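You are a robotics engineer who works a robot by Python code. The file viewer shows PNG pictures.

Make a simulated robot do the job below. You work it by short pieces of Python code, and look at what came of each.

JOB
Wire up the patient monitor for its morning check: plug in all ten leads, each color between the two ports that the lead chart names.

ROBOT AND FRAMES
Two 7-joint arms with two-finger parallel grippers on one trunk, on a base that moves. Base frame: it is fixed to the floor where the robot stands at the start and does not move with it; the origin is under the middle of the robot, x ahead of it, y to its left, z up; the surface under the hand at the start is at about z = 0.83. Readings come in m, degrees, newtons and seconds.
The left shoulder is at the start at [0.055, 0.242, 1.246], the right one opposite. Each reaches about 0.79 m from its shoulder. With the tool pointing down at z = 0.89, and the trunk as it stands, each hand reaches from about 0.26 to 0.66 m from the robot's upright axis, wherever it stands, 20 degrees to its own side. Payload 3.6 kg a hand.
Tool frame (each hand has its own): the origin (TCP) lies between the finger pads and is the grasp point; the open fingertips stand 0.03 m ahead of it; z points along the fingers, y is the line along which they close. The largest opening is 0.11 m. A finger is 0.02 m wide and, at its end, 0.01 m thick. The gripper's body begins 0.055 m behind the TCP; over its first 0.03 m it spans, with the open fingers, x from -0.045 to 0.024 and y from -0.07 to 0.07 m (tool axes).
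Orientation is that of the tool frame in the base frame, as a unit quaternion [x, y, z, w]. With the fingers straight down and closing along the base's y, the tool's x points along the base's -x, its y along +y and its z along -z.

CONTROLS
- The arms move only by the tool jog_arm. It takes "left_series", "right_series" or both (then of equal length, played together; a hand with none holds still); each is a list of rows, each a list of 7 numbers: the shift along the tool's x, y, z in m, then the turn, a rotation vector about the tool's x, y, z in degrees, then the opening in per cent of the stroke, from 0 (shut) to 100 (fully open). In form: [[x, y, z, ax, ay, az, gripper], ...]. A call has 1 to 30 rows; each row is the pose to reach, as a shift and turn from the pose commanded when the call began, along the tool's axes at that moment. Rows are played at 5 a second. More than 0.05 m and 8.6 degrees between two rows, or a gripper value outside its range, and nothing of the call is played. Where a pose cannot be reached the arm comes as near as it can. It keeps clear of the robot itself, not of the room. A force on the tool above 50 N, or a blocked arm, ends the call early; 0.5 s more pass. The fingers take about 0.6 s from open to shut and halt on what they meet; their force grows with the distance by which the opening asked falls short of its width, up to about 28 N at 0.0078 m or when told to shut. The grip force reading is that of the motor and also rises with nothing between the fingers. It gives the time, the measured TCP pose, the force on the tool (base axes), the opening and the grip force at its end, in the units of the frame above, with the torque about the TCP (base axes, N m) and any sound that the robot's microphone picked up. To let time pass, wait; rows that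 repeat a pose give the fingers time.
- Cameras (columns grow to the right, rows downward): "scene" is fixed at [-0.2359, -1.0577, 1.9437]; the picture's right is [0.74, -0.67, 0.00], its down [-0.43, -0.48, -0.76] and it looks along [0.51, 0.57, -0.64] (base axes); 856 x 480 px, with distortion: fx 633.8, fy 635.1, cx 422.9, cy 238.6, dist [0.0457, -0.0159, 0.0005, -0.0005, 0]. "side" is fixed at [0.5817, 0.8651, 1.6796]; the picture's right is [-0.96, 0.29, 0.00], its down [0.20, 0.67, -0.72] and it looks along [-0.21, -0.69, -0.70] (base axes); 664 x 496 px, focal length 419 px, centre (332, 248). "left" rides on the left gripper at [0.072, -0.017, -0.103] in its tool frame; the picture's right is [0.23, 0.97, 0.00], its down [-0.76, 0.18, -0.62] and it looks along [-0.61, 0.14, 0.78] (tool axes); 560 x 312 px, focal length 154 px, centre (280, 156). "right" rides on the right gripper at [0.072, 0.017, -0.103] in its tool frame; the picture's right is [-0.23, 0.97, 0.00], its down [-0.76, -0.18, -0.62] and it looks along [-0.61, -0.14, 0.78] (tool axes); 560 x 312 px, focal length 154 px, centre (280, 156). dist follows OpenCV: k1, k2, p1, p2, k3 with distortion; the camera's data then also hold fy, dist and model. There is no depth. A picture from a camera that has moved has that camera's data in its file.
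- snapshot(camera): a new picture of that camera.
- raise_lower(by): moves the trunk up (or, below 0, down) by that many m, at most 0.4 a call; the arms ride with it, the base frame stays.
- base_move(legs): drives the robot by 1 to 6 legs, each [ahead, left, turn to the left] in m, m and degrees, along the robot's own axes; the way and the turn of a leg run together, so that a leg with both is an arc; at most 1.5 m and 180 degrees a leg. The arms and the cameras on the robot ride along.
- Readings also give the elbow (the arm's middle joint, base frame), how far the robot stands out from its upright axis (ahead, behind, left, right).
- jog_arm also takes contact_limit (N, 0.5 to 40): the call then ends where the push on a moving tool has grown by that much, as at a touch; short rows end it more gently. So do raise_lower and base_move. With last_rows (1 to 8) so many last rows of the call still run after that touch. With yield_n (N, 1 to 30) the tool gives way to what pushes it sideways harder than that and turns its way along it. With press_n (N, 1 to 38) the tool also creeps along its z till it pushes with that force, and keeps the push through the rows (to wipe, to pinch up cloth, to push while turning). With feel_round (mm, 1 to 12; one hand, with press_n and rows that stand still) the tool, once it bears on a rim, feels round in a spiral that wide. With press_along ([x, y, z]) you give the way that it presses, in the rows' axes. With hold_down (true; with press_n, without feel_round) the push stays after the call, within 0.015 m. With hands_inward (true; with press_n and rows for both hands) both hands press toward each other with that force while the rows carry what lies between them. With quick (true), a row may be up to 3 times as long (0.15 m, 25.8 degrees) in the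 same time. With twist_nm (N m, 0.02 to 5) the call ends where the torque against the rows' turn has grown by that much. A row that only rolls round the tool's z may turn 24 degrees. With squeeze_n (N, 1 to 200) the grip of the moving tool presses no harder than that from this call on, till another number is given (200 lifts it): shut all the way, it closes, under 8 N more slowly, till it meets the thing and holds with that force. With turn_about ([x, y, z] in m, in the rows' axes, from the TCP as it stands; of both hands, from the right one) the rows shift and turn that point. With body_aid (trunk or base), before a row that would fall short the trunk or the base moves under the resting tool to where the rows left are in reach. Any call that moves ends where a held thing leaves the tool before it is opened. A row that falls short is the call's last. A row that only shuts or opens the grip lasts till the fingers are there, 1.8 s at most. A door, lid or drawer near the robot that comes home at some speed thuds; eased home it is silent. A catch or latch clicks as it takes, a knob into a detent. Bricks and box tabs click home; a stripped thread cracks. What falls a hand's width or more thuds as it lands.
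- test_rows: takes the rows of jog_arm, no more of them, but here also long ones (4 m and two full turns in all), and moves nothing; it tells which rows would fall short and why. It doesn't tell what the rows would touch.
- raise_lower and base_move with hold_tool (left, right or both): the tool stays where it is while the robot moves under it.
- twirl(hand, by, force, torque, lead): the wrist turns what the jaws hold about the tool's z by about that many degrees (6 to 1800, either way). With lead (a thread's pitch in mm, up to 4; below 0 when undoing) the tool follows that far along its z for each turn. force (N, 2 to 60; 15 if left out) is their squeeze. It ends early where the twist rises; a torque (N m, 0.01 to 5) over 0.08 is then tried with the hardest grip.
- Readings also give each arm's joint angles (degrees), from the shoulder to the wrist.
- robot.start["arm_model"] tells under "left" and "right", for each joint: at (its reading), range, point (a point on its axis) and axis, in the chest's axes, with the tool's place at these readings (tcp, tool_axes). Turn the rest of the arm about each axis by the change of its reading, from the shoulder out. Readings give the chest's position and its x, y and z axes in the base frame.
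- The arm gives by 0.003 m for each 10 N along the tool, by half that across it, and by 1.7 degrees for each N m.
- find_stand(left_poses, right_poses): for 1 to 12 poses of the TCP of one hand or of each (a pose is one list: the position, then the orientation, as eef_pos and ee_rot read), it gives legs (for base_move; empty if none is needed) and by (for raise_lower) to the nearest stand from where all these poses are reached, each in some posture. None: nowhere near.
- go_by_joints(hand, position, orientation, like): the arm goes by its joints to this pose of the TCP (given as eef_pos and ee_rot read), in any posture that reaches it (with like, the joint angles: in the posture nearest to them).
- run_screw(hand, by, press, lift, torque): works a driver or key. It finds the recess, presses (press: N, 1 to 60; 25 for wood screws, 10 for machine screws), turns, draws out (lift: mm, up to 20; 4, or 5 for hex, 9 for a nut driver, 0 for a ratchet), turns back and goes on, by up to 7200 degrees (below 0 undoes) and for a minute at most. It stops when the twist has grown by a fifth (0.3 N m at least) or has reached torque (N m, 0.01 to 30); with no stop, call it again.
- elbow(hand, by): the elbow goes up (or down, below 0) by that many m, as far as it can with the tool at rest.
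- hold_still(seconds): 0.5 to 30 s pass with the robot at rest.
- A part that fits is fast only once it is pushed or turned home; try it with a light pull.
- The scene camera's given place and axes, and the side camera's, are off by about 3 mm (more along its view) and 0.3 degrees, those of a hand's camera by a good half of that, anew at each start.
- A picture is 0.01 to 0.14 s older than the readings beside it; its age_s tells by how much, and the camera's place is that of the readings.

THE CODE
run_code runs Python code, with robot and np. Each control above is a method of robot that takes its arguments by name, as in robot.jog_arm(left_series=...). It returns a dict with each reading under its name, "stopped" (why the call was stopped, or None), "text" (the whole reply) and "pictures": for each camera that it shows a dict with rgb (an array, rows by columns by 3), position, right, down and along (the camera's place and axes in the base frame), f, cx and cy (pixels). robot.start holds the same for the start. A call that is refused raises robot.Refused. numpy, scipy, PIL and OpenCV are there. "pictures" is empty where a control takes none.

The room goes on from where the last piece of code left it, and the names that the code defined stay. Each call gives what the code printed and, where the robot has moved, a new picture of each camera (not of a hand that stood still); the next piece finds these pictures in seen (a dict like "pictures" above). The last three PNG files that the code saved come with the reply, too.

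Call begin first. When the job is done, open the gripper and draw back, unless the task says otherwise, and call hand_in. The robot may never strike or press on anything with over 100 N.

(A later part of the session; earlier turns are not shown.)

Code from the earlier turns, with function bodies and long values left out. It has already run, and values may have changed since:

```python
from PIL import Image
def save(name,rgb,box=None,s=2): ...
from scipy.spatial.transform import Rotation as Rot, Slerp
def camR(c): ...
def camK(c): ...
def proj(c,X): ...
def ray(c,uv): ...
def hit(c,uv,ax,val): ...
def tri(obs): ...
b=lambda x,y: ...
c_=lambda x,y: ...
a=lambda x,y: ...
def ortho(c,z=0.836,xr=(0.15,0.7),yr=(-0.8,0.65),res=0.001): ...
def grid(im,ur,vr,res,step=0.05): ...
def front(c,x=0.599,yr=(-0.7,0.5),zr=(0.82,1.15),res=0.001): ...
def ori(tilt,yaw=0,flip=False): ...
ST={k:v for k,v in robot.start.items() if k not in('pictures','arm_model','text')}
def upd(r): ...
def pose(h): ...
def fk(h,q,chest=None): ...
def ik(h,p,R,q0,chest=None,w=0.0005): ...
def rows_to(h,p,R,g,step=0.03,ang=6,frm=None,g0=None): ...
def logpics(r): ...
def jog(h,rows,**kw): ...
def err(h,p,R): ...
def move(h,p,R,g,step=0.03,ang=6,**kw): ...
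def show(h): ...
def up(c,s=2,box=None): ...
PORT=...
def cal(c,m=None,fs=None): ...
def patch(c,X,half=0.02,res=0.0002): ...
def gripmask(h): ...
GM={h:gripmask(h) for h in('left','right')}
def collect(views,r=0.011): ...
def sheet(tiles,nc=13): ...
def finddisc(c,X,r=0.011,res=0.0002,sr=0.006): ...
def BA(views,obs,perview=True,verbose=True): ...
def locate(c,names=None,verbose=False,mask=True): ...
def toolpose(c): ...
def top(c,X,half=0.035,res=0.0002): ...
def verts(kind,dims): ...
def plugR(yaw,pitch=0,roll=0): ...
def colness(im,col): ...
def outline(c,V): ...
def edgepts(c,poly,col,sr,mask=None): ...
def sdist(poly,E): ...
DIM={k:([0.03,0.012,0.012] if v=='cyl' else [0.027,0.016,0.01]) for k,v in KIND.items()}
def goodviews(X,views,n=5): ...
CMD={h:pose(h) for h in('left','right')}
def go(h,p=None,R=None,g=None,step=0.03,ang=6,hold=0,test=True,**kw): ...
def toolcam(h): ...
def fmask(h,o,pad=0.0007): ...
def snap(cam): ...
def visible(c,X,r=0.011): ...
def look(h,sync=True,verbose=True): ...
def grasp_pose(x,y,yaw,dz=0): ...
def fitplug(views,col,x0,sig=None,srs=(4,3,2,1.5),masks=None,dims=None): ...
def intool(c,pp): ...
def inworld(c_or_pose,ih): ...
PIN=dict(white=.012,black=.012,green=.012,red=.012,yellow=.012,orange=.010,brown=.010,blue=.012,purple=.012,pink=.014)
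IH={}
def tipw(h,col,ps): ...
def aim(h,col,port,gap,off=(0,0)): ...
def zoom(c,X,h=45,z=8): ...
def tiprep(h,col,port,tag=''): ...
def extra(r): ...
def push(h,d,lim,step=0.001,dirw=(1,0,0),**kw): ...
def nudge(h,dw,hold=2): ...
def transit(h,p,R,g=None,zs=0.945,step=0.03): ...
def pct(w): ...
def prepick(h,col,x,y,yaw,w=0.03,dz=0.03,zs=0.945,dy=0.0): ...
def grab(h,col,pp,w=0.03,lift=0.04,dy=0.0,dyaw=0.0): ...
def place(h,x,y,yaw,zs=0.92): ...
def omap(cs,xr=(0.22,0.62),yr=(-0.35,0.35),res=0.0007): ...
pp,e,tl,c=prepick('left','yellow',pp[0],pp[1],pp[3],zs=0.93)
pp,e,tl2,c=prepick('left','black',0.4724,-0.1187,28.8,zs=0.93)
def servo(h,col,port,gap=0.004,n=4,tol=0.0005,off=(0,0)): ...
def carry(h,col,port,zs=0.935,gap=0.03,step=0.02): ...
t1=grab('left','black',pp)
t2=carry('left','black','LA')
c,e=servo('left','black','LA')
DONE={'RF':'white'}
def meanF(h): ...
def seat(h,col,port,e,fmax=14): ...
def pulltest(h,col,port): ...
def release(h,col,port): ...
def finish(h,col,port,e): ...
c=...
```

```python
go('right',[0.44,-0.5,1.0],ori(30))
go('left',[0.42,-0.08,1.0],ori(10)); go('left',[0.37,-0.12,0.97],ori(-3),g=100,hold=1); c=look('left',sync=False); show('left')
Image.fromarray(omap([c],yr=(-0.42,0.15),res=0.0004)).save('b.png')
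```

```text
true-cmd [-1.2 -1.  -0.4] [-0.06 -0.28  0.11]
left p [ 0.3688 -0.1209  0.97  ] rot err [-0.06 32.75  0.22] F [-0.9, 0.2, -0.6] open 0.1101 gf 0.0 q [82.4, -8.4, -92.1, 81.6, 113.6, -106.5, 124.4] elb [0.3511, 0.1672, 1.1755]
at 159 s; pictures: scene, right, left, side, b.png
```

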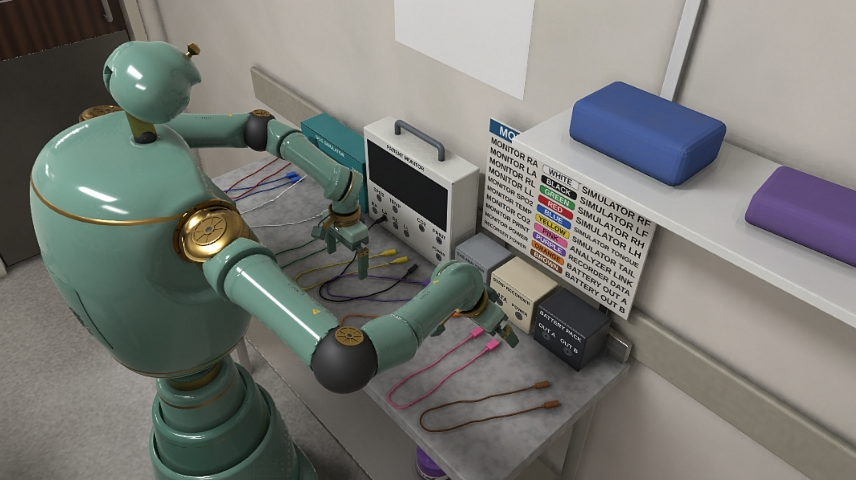

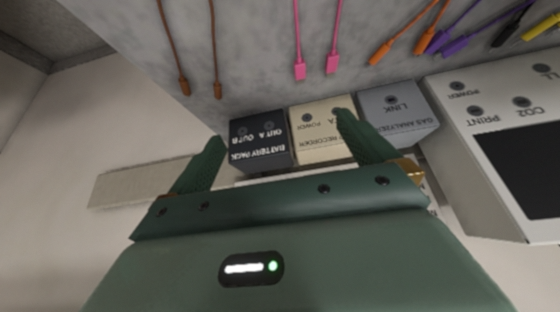

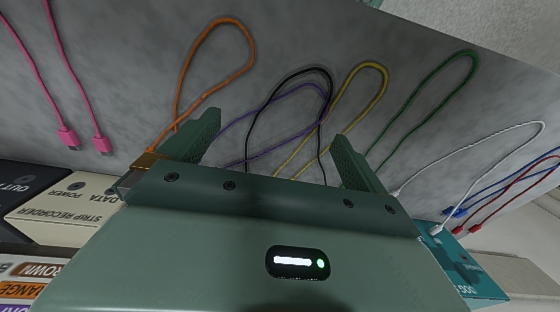

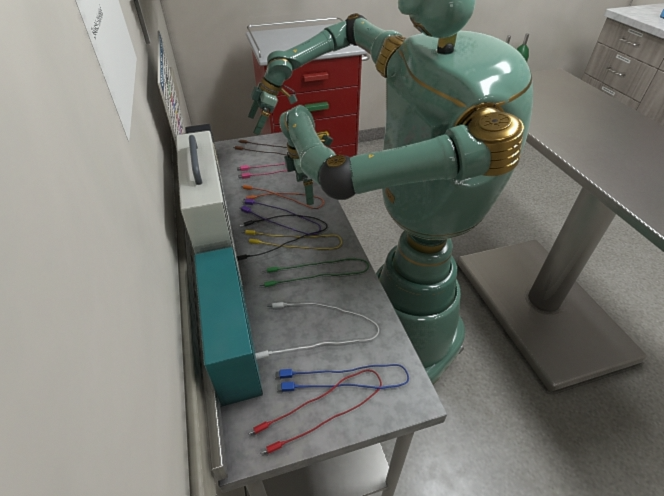

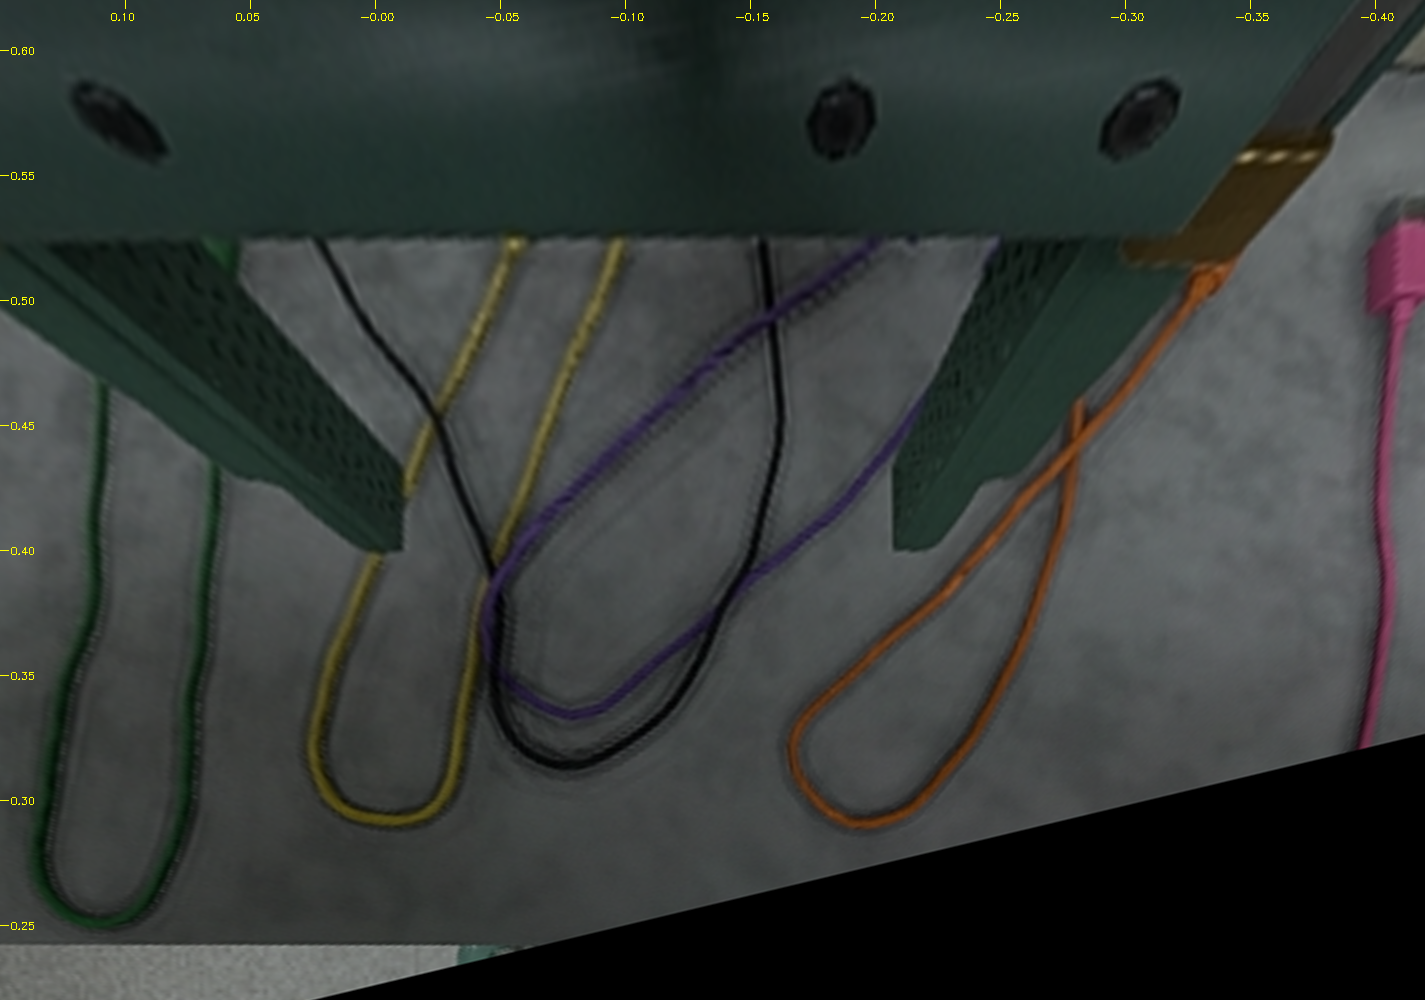

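```python
go('left',[0.44,-0.094,0.96],ori(0,-49),g=pct(0.024))
go('left',[0.44,-0.094,0.895],hold=1); c2=look('left'); show('left')
Image.fromarray(np.hstack([grid(ortho(v,0.8335,(0.35,0.55),(-0.2,0.0),0.0003),(-0.2,0),(0.35,0.55),0.0003,0.02) for v in(c,c2)])).save('b.png')
```

```text
loc ['RA', 'LA', 'SPO2'] 0.07 [0.3  0.22 0.54] [-0.   -0.01 -0.02]
 true-cmd [ 0.7 -0.5 -0.7] [-0.36  0.04 -0.14]
left p [ 0.4393 -0.0942  0.8936] rot err [ 12.6   28.01 -47.93] F [-0.2, 0.6, 0.1] open 0.0242 gf 0.1 q [70.3, -7.1, -86.3, 66.3, 96.8, -103.6, 56.8] elb [0.3311, 0.1745, 1.1177]
at 162 s; pictures: scene, left, side, b.png
```

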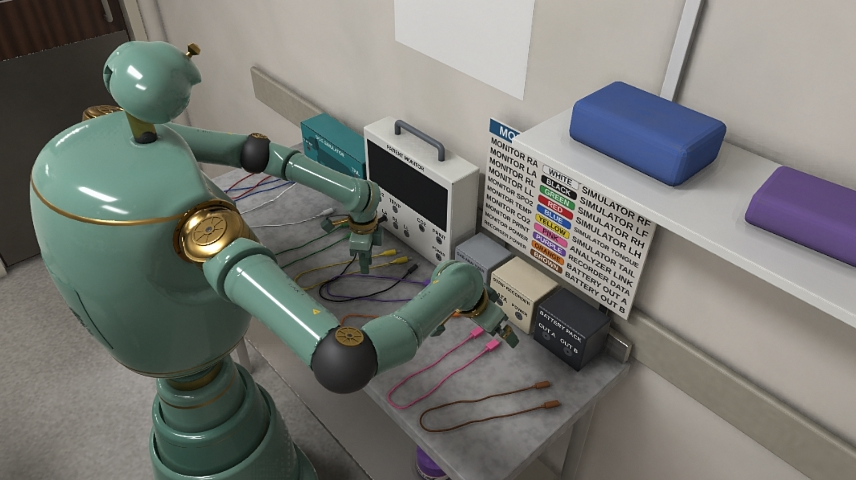

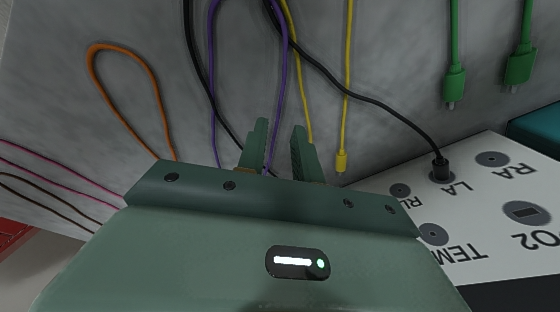

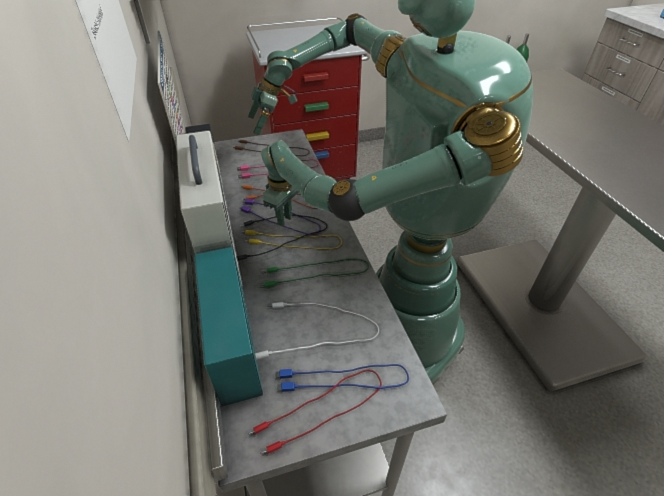

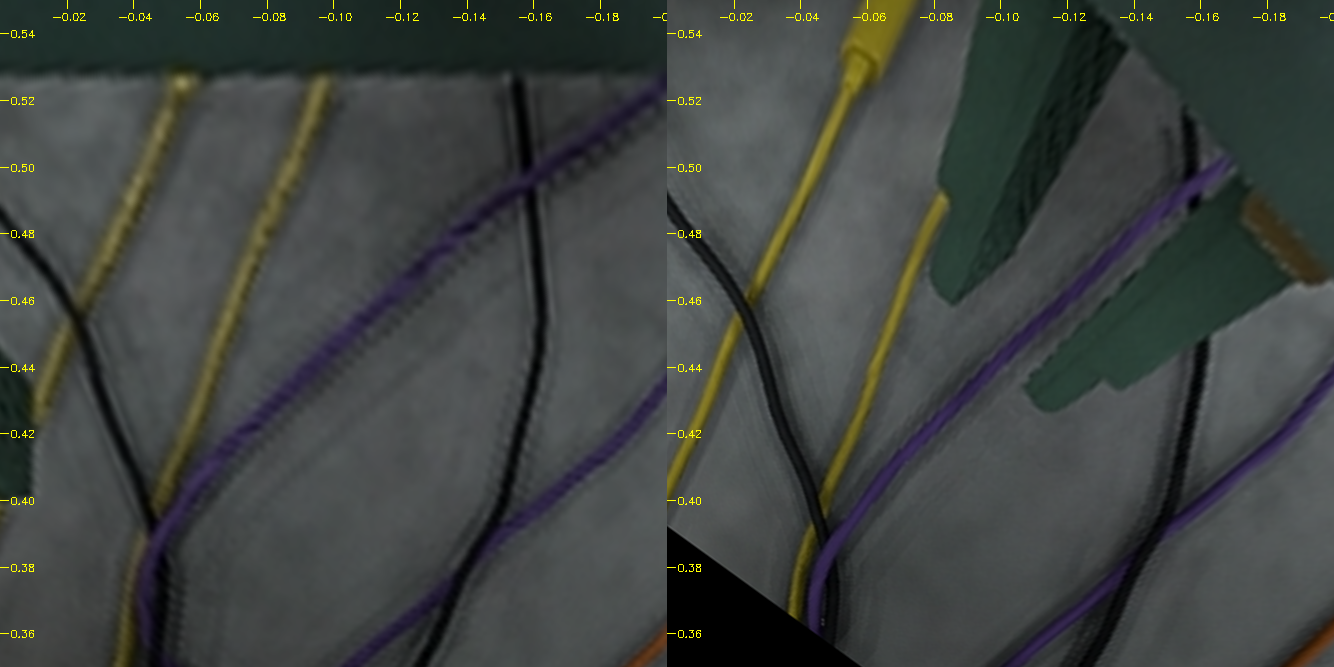

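```python
go('left',[0.444,-0.099,0.88],ori(0,-47),g=pct(0.022))
go('left',[0.444,-0.099,0.8625],step=0.003,contact_limit=4)
r=go('left',g=0,hold=2); print(r['left_opening'])
r=go('left',[0.38,-0.105,0.868],step=0.008,hold=1); print(r['left_force'],r['left_opening'])
s=snap('scene');d=snap('side')
Image.fromarray(np.hstack([zoom(s,np.array([0.38,-0.12,0.835]),80,5),zoom(d,np.array([0.38,-0.12,0.835]),80,5)])).save('b.png')
```

```text
0.0027
[-0.4, 0.3, -0.5] 0.0027
at 167 s; pictures: scene, left, side, b.png
```

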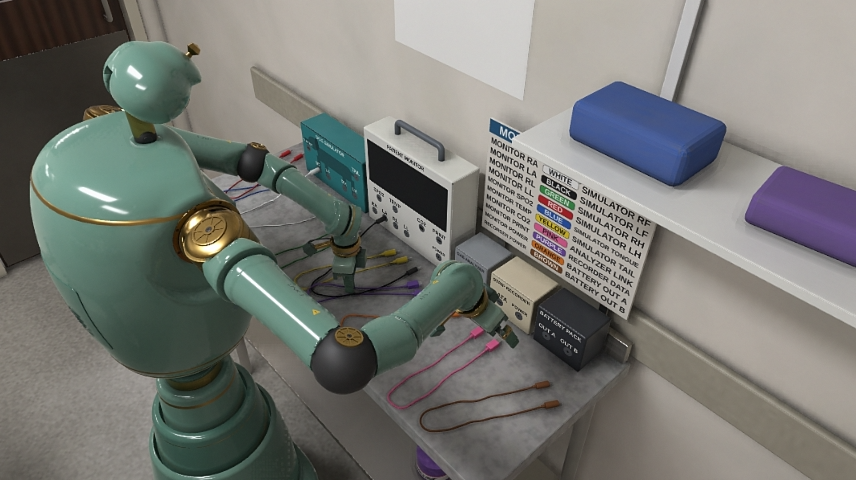

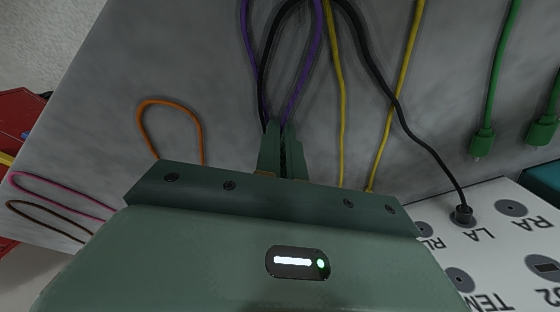

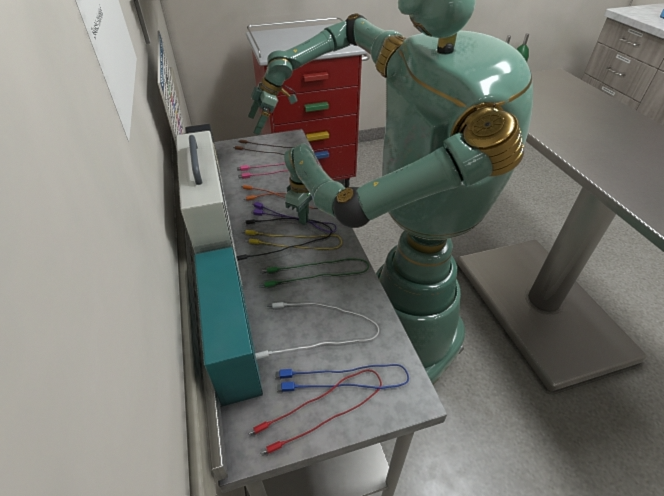

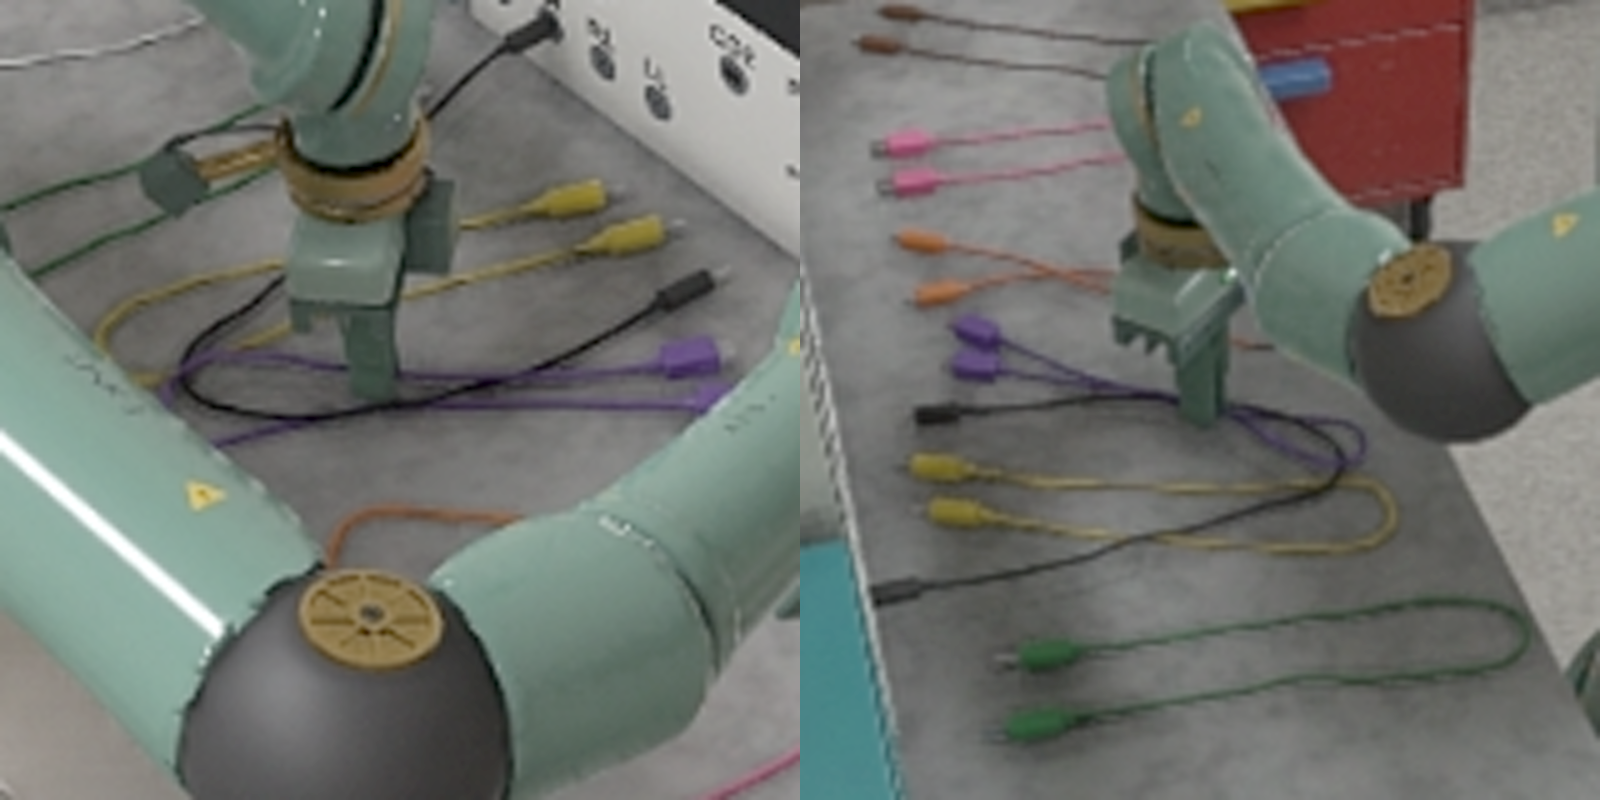

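```python
r=go('left',[0.365,-0.115,0.885],step=0.008,hold=1); 
r=go('left',[0.365,-0.16,0.91],ori(0,-30),step=0.008,hold=1); print(r['left_force'],r['left_opening']); show('left')
s=snap('scene');d=snap('side')
Image.fromarray(np.hstack([zoom(s,np.array([0.38,-0.12,0.835]),80,5),zoom(d,np.array([0.38,-0.12,0.835]),80,5)])).save('b.png')
Image.fromarray(up(snap('left'),2.5,(0,0,560,200))).save('a.png')
```

```text
[-0.1, 0.0, -0.6] 0.0027
left p [ 0.3637 -0.1623  0.9094] rot err [  8.25  29.55 -28.99] F [-0.1, 0.0, -0.6] open 0.0027 gf 28.1 q [69.8, -17.1, -89.7, 68.2, 98.6, -107.6, 90.1] elb [0.3148, 0.1223, 1.1253]
at 171 s; pictures: scene, left, side, b.png, a.png
```

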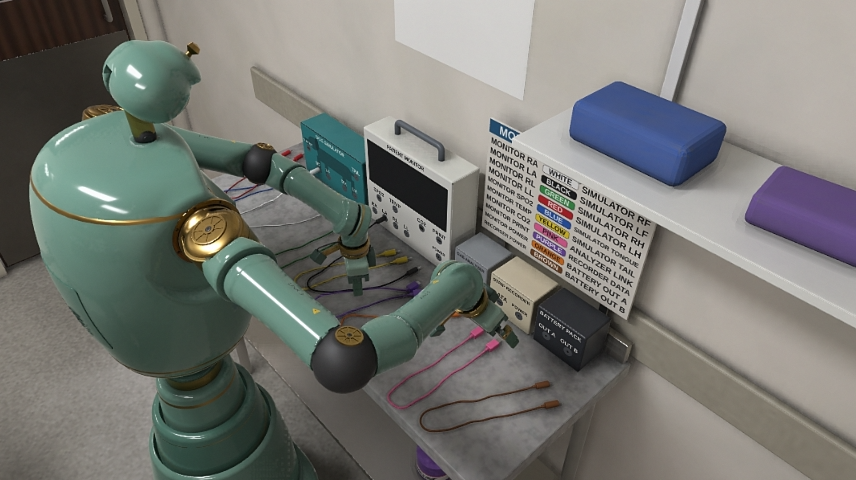

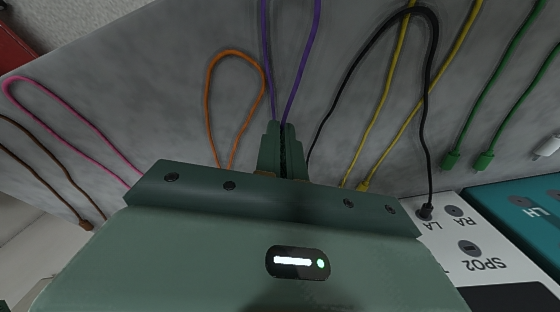

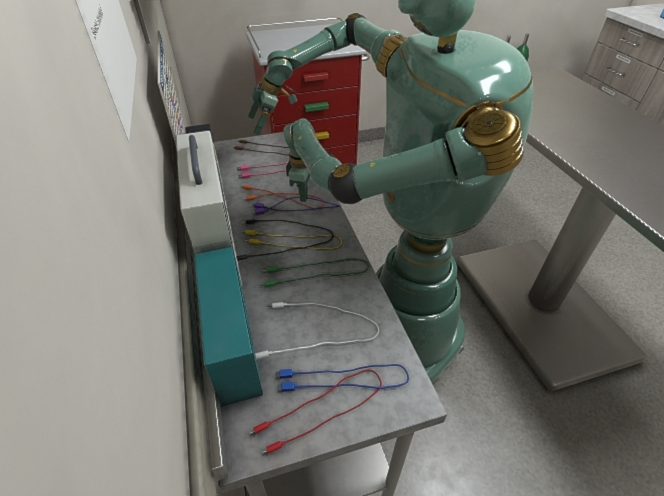

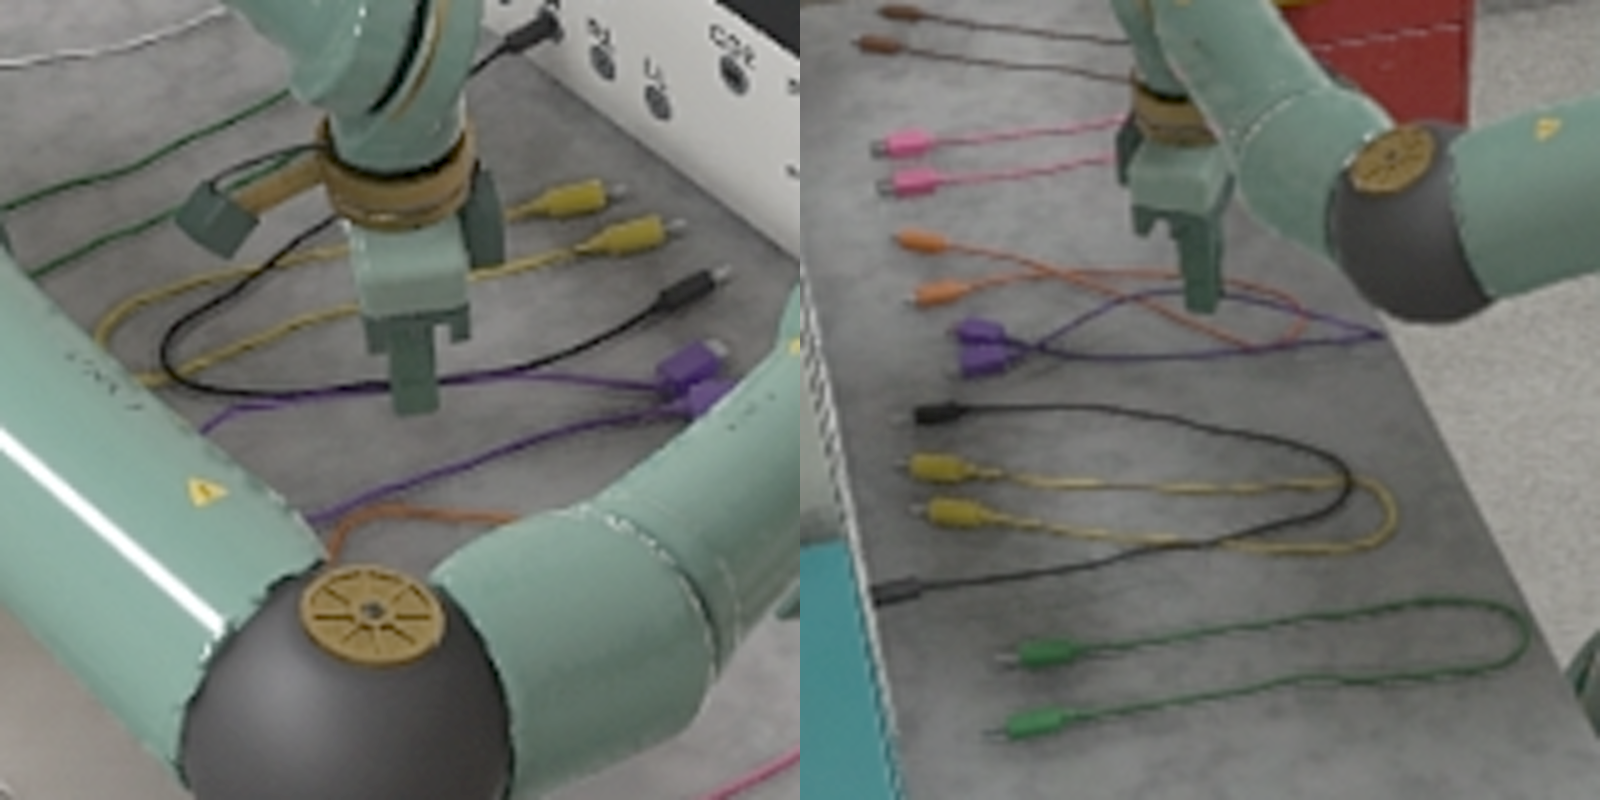

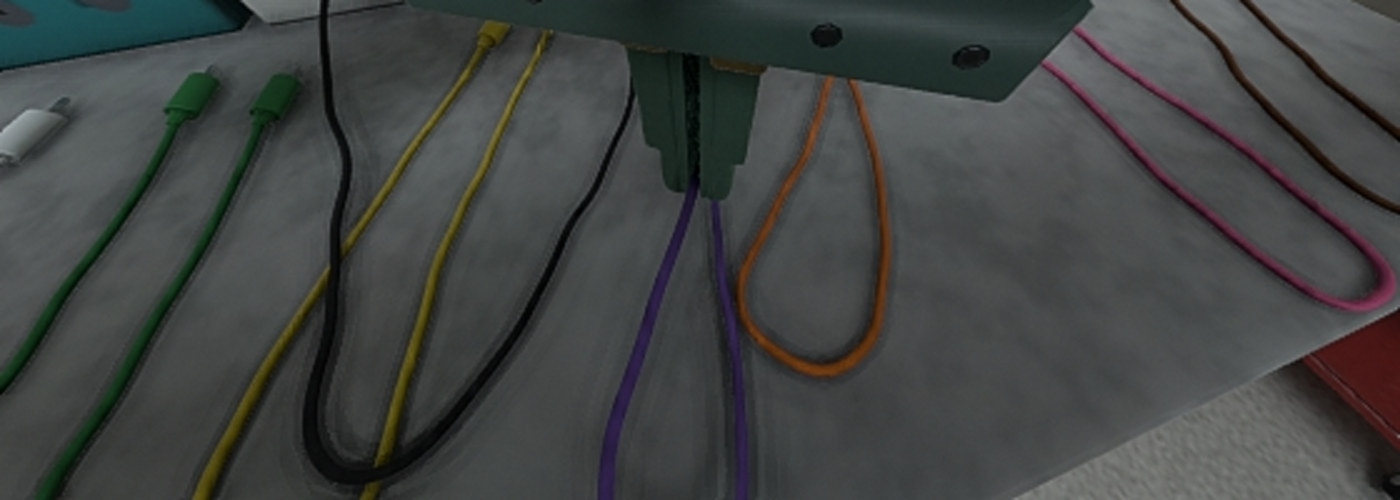

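```python
go('left',[0.378,-0.156,0.868],ori(0,-25),step=0.008); go('left',g=pct(0.016),hold=2)
go('left',[0.378,-0.156,0.93],step=0.015); go('left',[0.47,-0.13,0.96],ori(20),hold=1); c=look('left',verbose=False)
Image.fromarray(omap([c,snap('side')],yr=(-0.45,0.35))).save('b.png')
```

```text
at 176 s; pictures: scene, left, side, b.png
```

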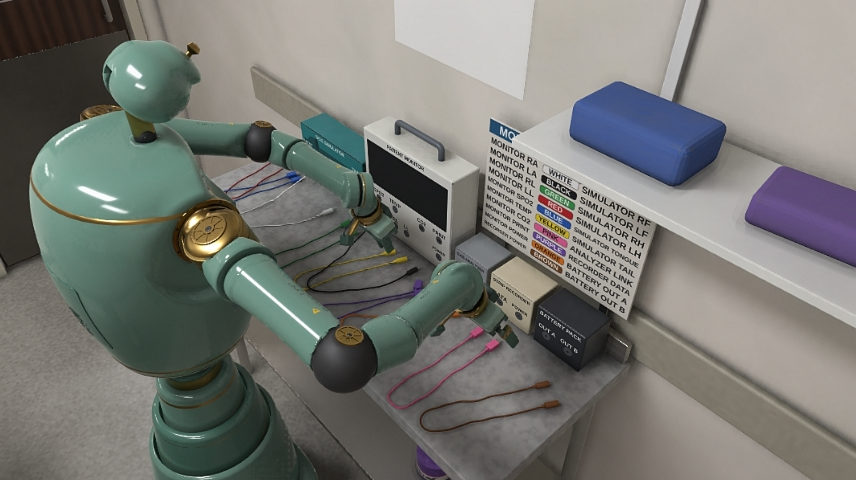

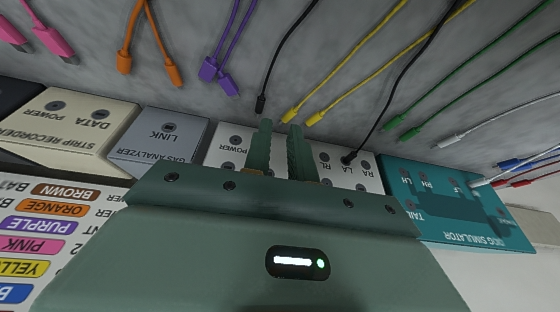

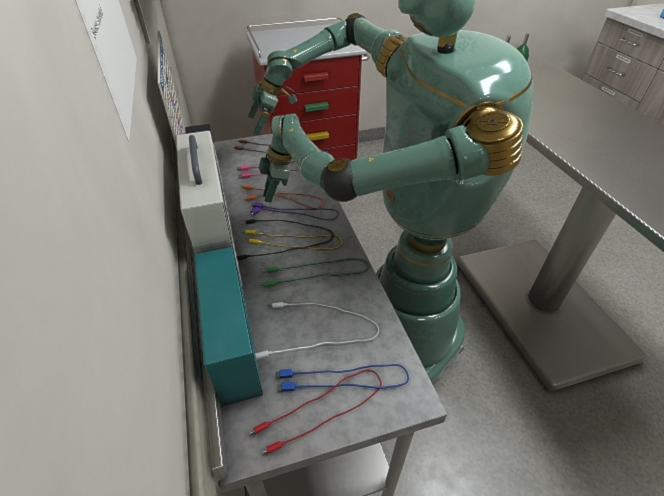

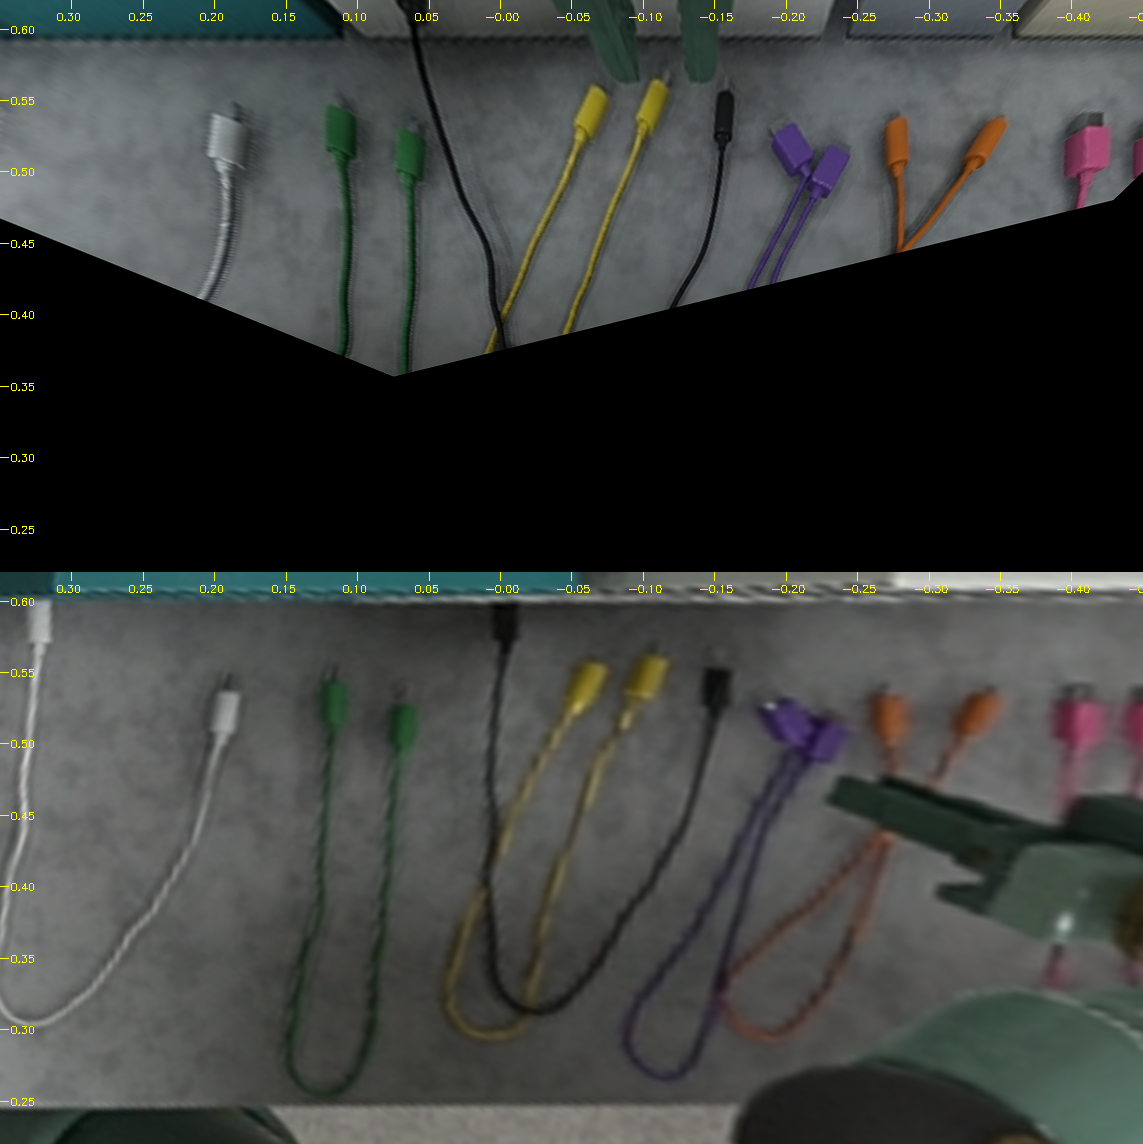

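```python
def visible(c,X,r=0.011):
    for k,v in PORT.items():
        if k in DONE and np.allclose(v,X): return False
    th=np.linspace(0,6.28,12); uv=proj(c,X+r*np.stack([0*th,np.cos(th),np.sin(th)],1))
    if (uv<3).any() or (uv[:,0]>556).any() or (uv[:,1]>308).any(): return False
    if np.ptp(uv[:,0])<9 or np.ptp(uv[:,1])<9: return False
    return c.get('mask',GM[c['h']])[uv[:,1].astype(int),uv[:,0].astype(int)].sum()<=1
def pick_and_aim(h,col,x,y,yaw,port,w=0.03,zs=0.935,**kw):
    pp,e,tl,c=prepick(h,col,x,y,yaw,w=w)
    Image.fromarray(np.hstack(tl)).save('a.png')
    assert e[0]<0.3 and np.hypot(pp[0]-x,pp[1]-y)<0.008 and abs(pp[3]-yaw)<15
    t1=grab(h,col,pp,w=w,**kw)
    assert abs(ST[h+'_opening']-DIM[col][1])<0.002
    t2=carry(h,col,port,zs=zs); c,e=servo(h,col,port)
    Image.fromarray(np.hstack(tl+t1+t2)).save('a.png')
    return e
e=pick_and_aim('left','green',0.510,0.064,0,'RL')
```

```text
prepick green [ 0.5117  0.0634  0.8364 -5.1282 -0.0355 -0.0135] res [ 0.14 65.  ] ports 8 0.31
STOP stopped in row 6 (left hand): the force on the tool changed by as much as was asked; the commanded pose now lies on the row's line, as far along as the tool got
 at grasp dev [ 0.9 -0.1 -1.1] F [-0.9, 0.7, 1.3]
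 shut: open 0.0121 model [ 0.0142 -0.0004 -0.0261 -0.0005  0.0505  0.5184] fit-model [-0.5621 -0.0006 -0.0365] [-0.1 -0.   0. ]
 lifted: open 0.0121 fit-model [-0.239  -0.1343 -0.4126] [-0.2  0.1  0. ] F [-0.5, 0.1, 0.0]
 carried F [0.2, 0.1, -0.7] open 0.0121
 in hand fit-model [-0.2308 -0.0296 -0.2608] [-0.1  2.   0. ]
 servo tip [-3.58 -0.28  0.54] rot [0.14 0.08 0.32] 7 0.14 rd [-0.7  1.2  0.2]
 servo tip [-4.14  0.08  0.06] rot [ 0.01 -0.04  0.08] 7 0.13 rd [-0.8 -1.2  0.1]
at 191 s; pictures: scene, left, side, a.png
```

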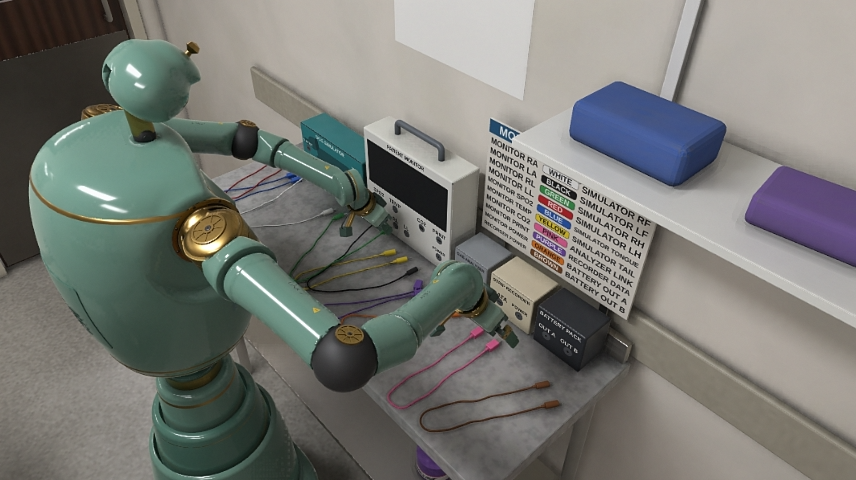

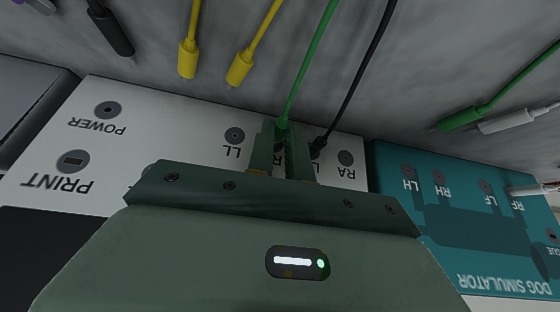

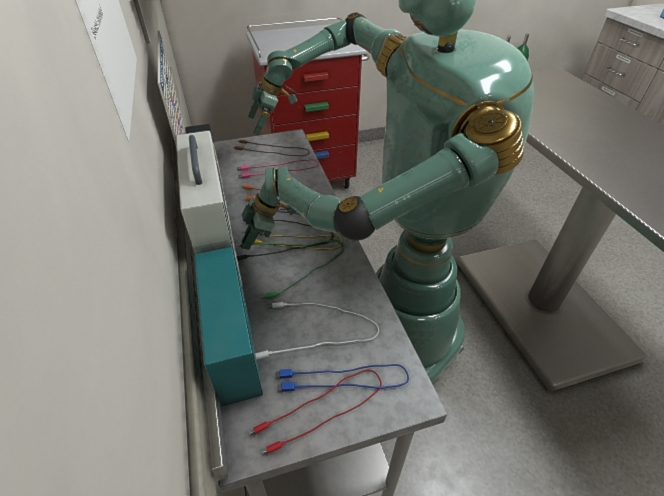

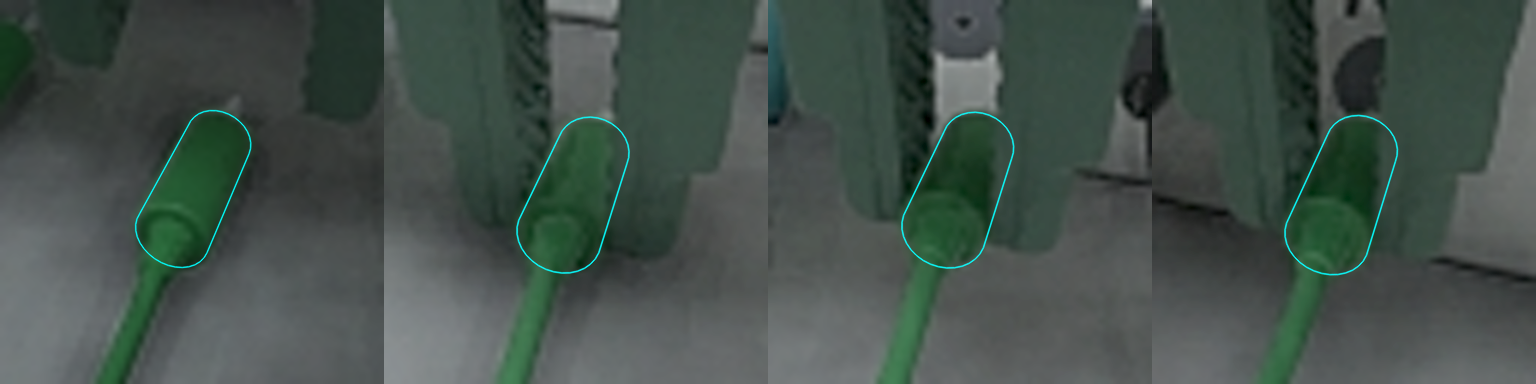

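```python
ZG=0.8627
def overview(h,y,yr,x=0.47):
    go(h,[x,y,0.97],ori(20),hold=1); c=look(h,verbose=False)
    Image.fromarray(omap([c,snap('side')],yr=yr)).save('b.png'); return c
c=finish('left','green','RL',e)
if c is not None: c=overview('left',0.13,(-0.25,0.55))
```

```text
push [] F [-3.1, 1.2, 1.6]
 in tip [ 4.24 -0.01 -0.34] rot [0.1  0.01 0.25] F [-3.1, 1.2, 1.6] open 0.0121 7
 F [-2.7  2.2  1.7]
push ['heard: snap'] F [-12.4, 0.7, -1.1]
 seat tip [12.61  0.02 -0.25] rot [-0.04  0.71  0.05] F [-11.9, 1.5, -1.5] open 0.0121 7
 meanF [-11.9   1.5  -1.5]
heard snap: True depth short by -0.61
 before pull tip [12.57  0.07 -0.27] rot [-0.06  0.7   0.05] F [-12.4, 1.1, -1.4] open 0.0121 7
 pulled tip [12.57  0.1   0.17] rot [-0.06 -0.21 -0.03] F [4.1, -2.2, -1.9] open 0.0121 7
 pull F [ 4.1 -2.2 -1.9] moved 0.0
 relaxed [-1.3, 0.7, 1.7]
at 208 s; pictures: scene, left, side, b.png
```

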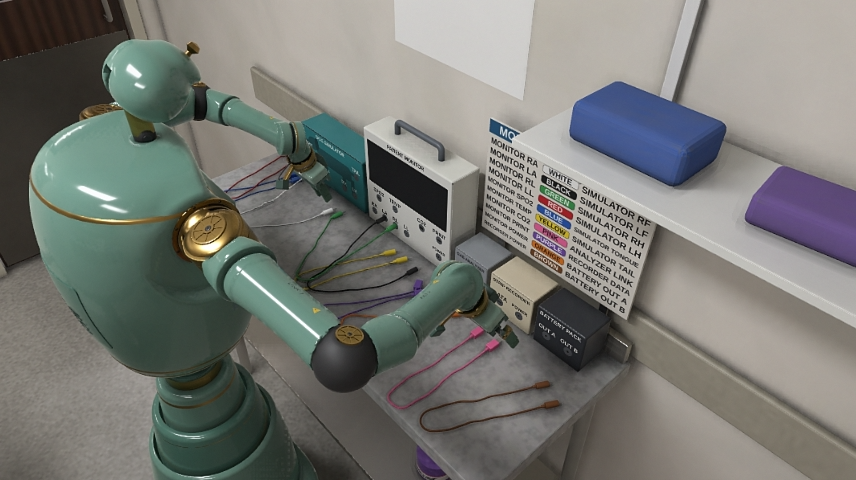

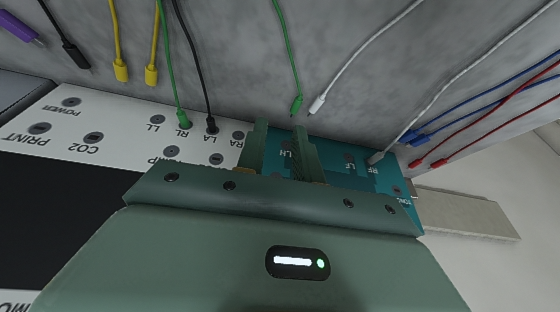

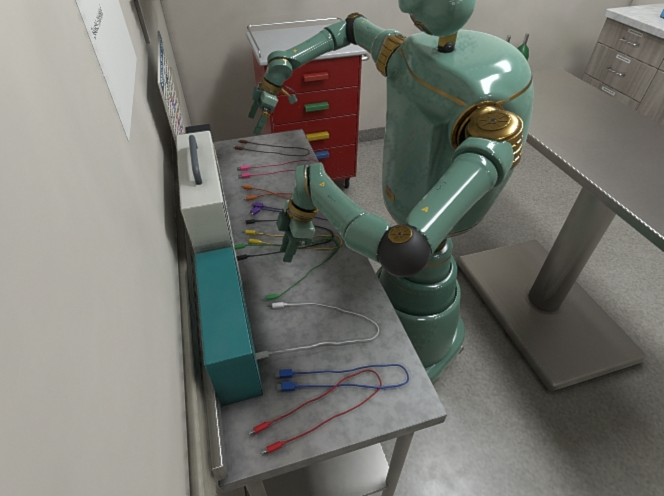

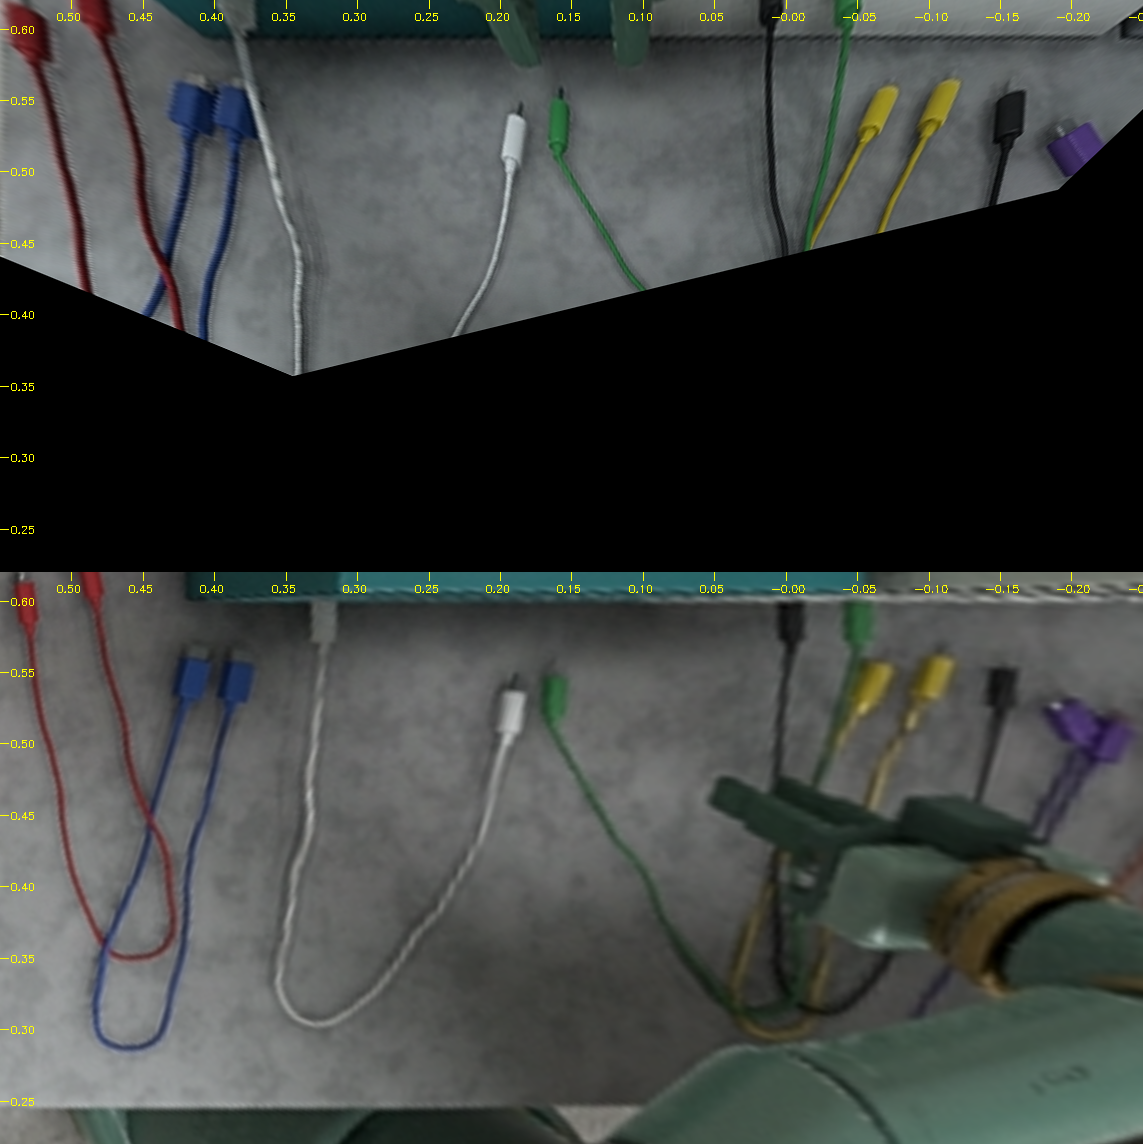

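```python
e=pick_and_aim('left','white',0.522,0.190,-6,'RA',w=0.022,zs=0.95)
```

```text
prepick white [ 0.521   0.1899  0.8364 -9.317  -0.0226  0.0405] res [ 0.1 70. ] ports 4 0.07
 at grasp dev [-0.1 -0.1  0.6] F [-0.1, -0.8, -0.6]
 shut: open 0.0118 model [ 0.014  -0.0004 -0.0267  0.0001  0.0587 -0.1399] fit-model [-0.4498 -0.0053 -0.0104] [ 0.3  0.1 -0. ]
 lifted: open 0.0118 fit-model [-0.1407 -0.0806 -0.1403] [0.2 1.2 0. ] F [-0.1, 0.0, 0.8]
 carried F [1.0, -0.6, -0.5] open 0.0118
 in hand fit-model [-0.103  -0.076  -0.1314] [0.1 1.4 0. ]
 servo tip [-5.22  0.3  -0.13] rot [-0.03 -0.24 -0.12] 6 0.12 rd [-1.   0.3  0.4]
at 220 s; pictures: scene, left, side, a.png
```

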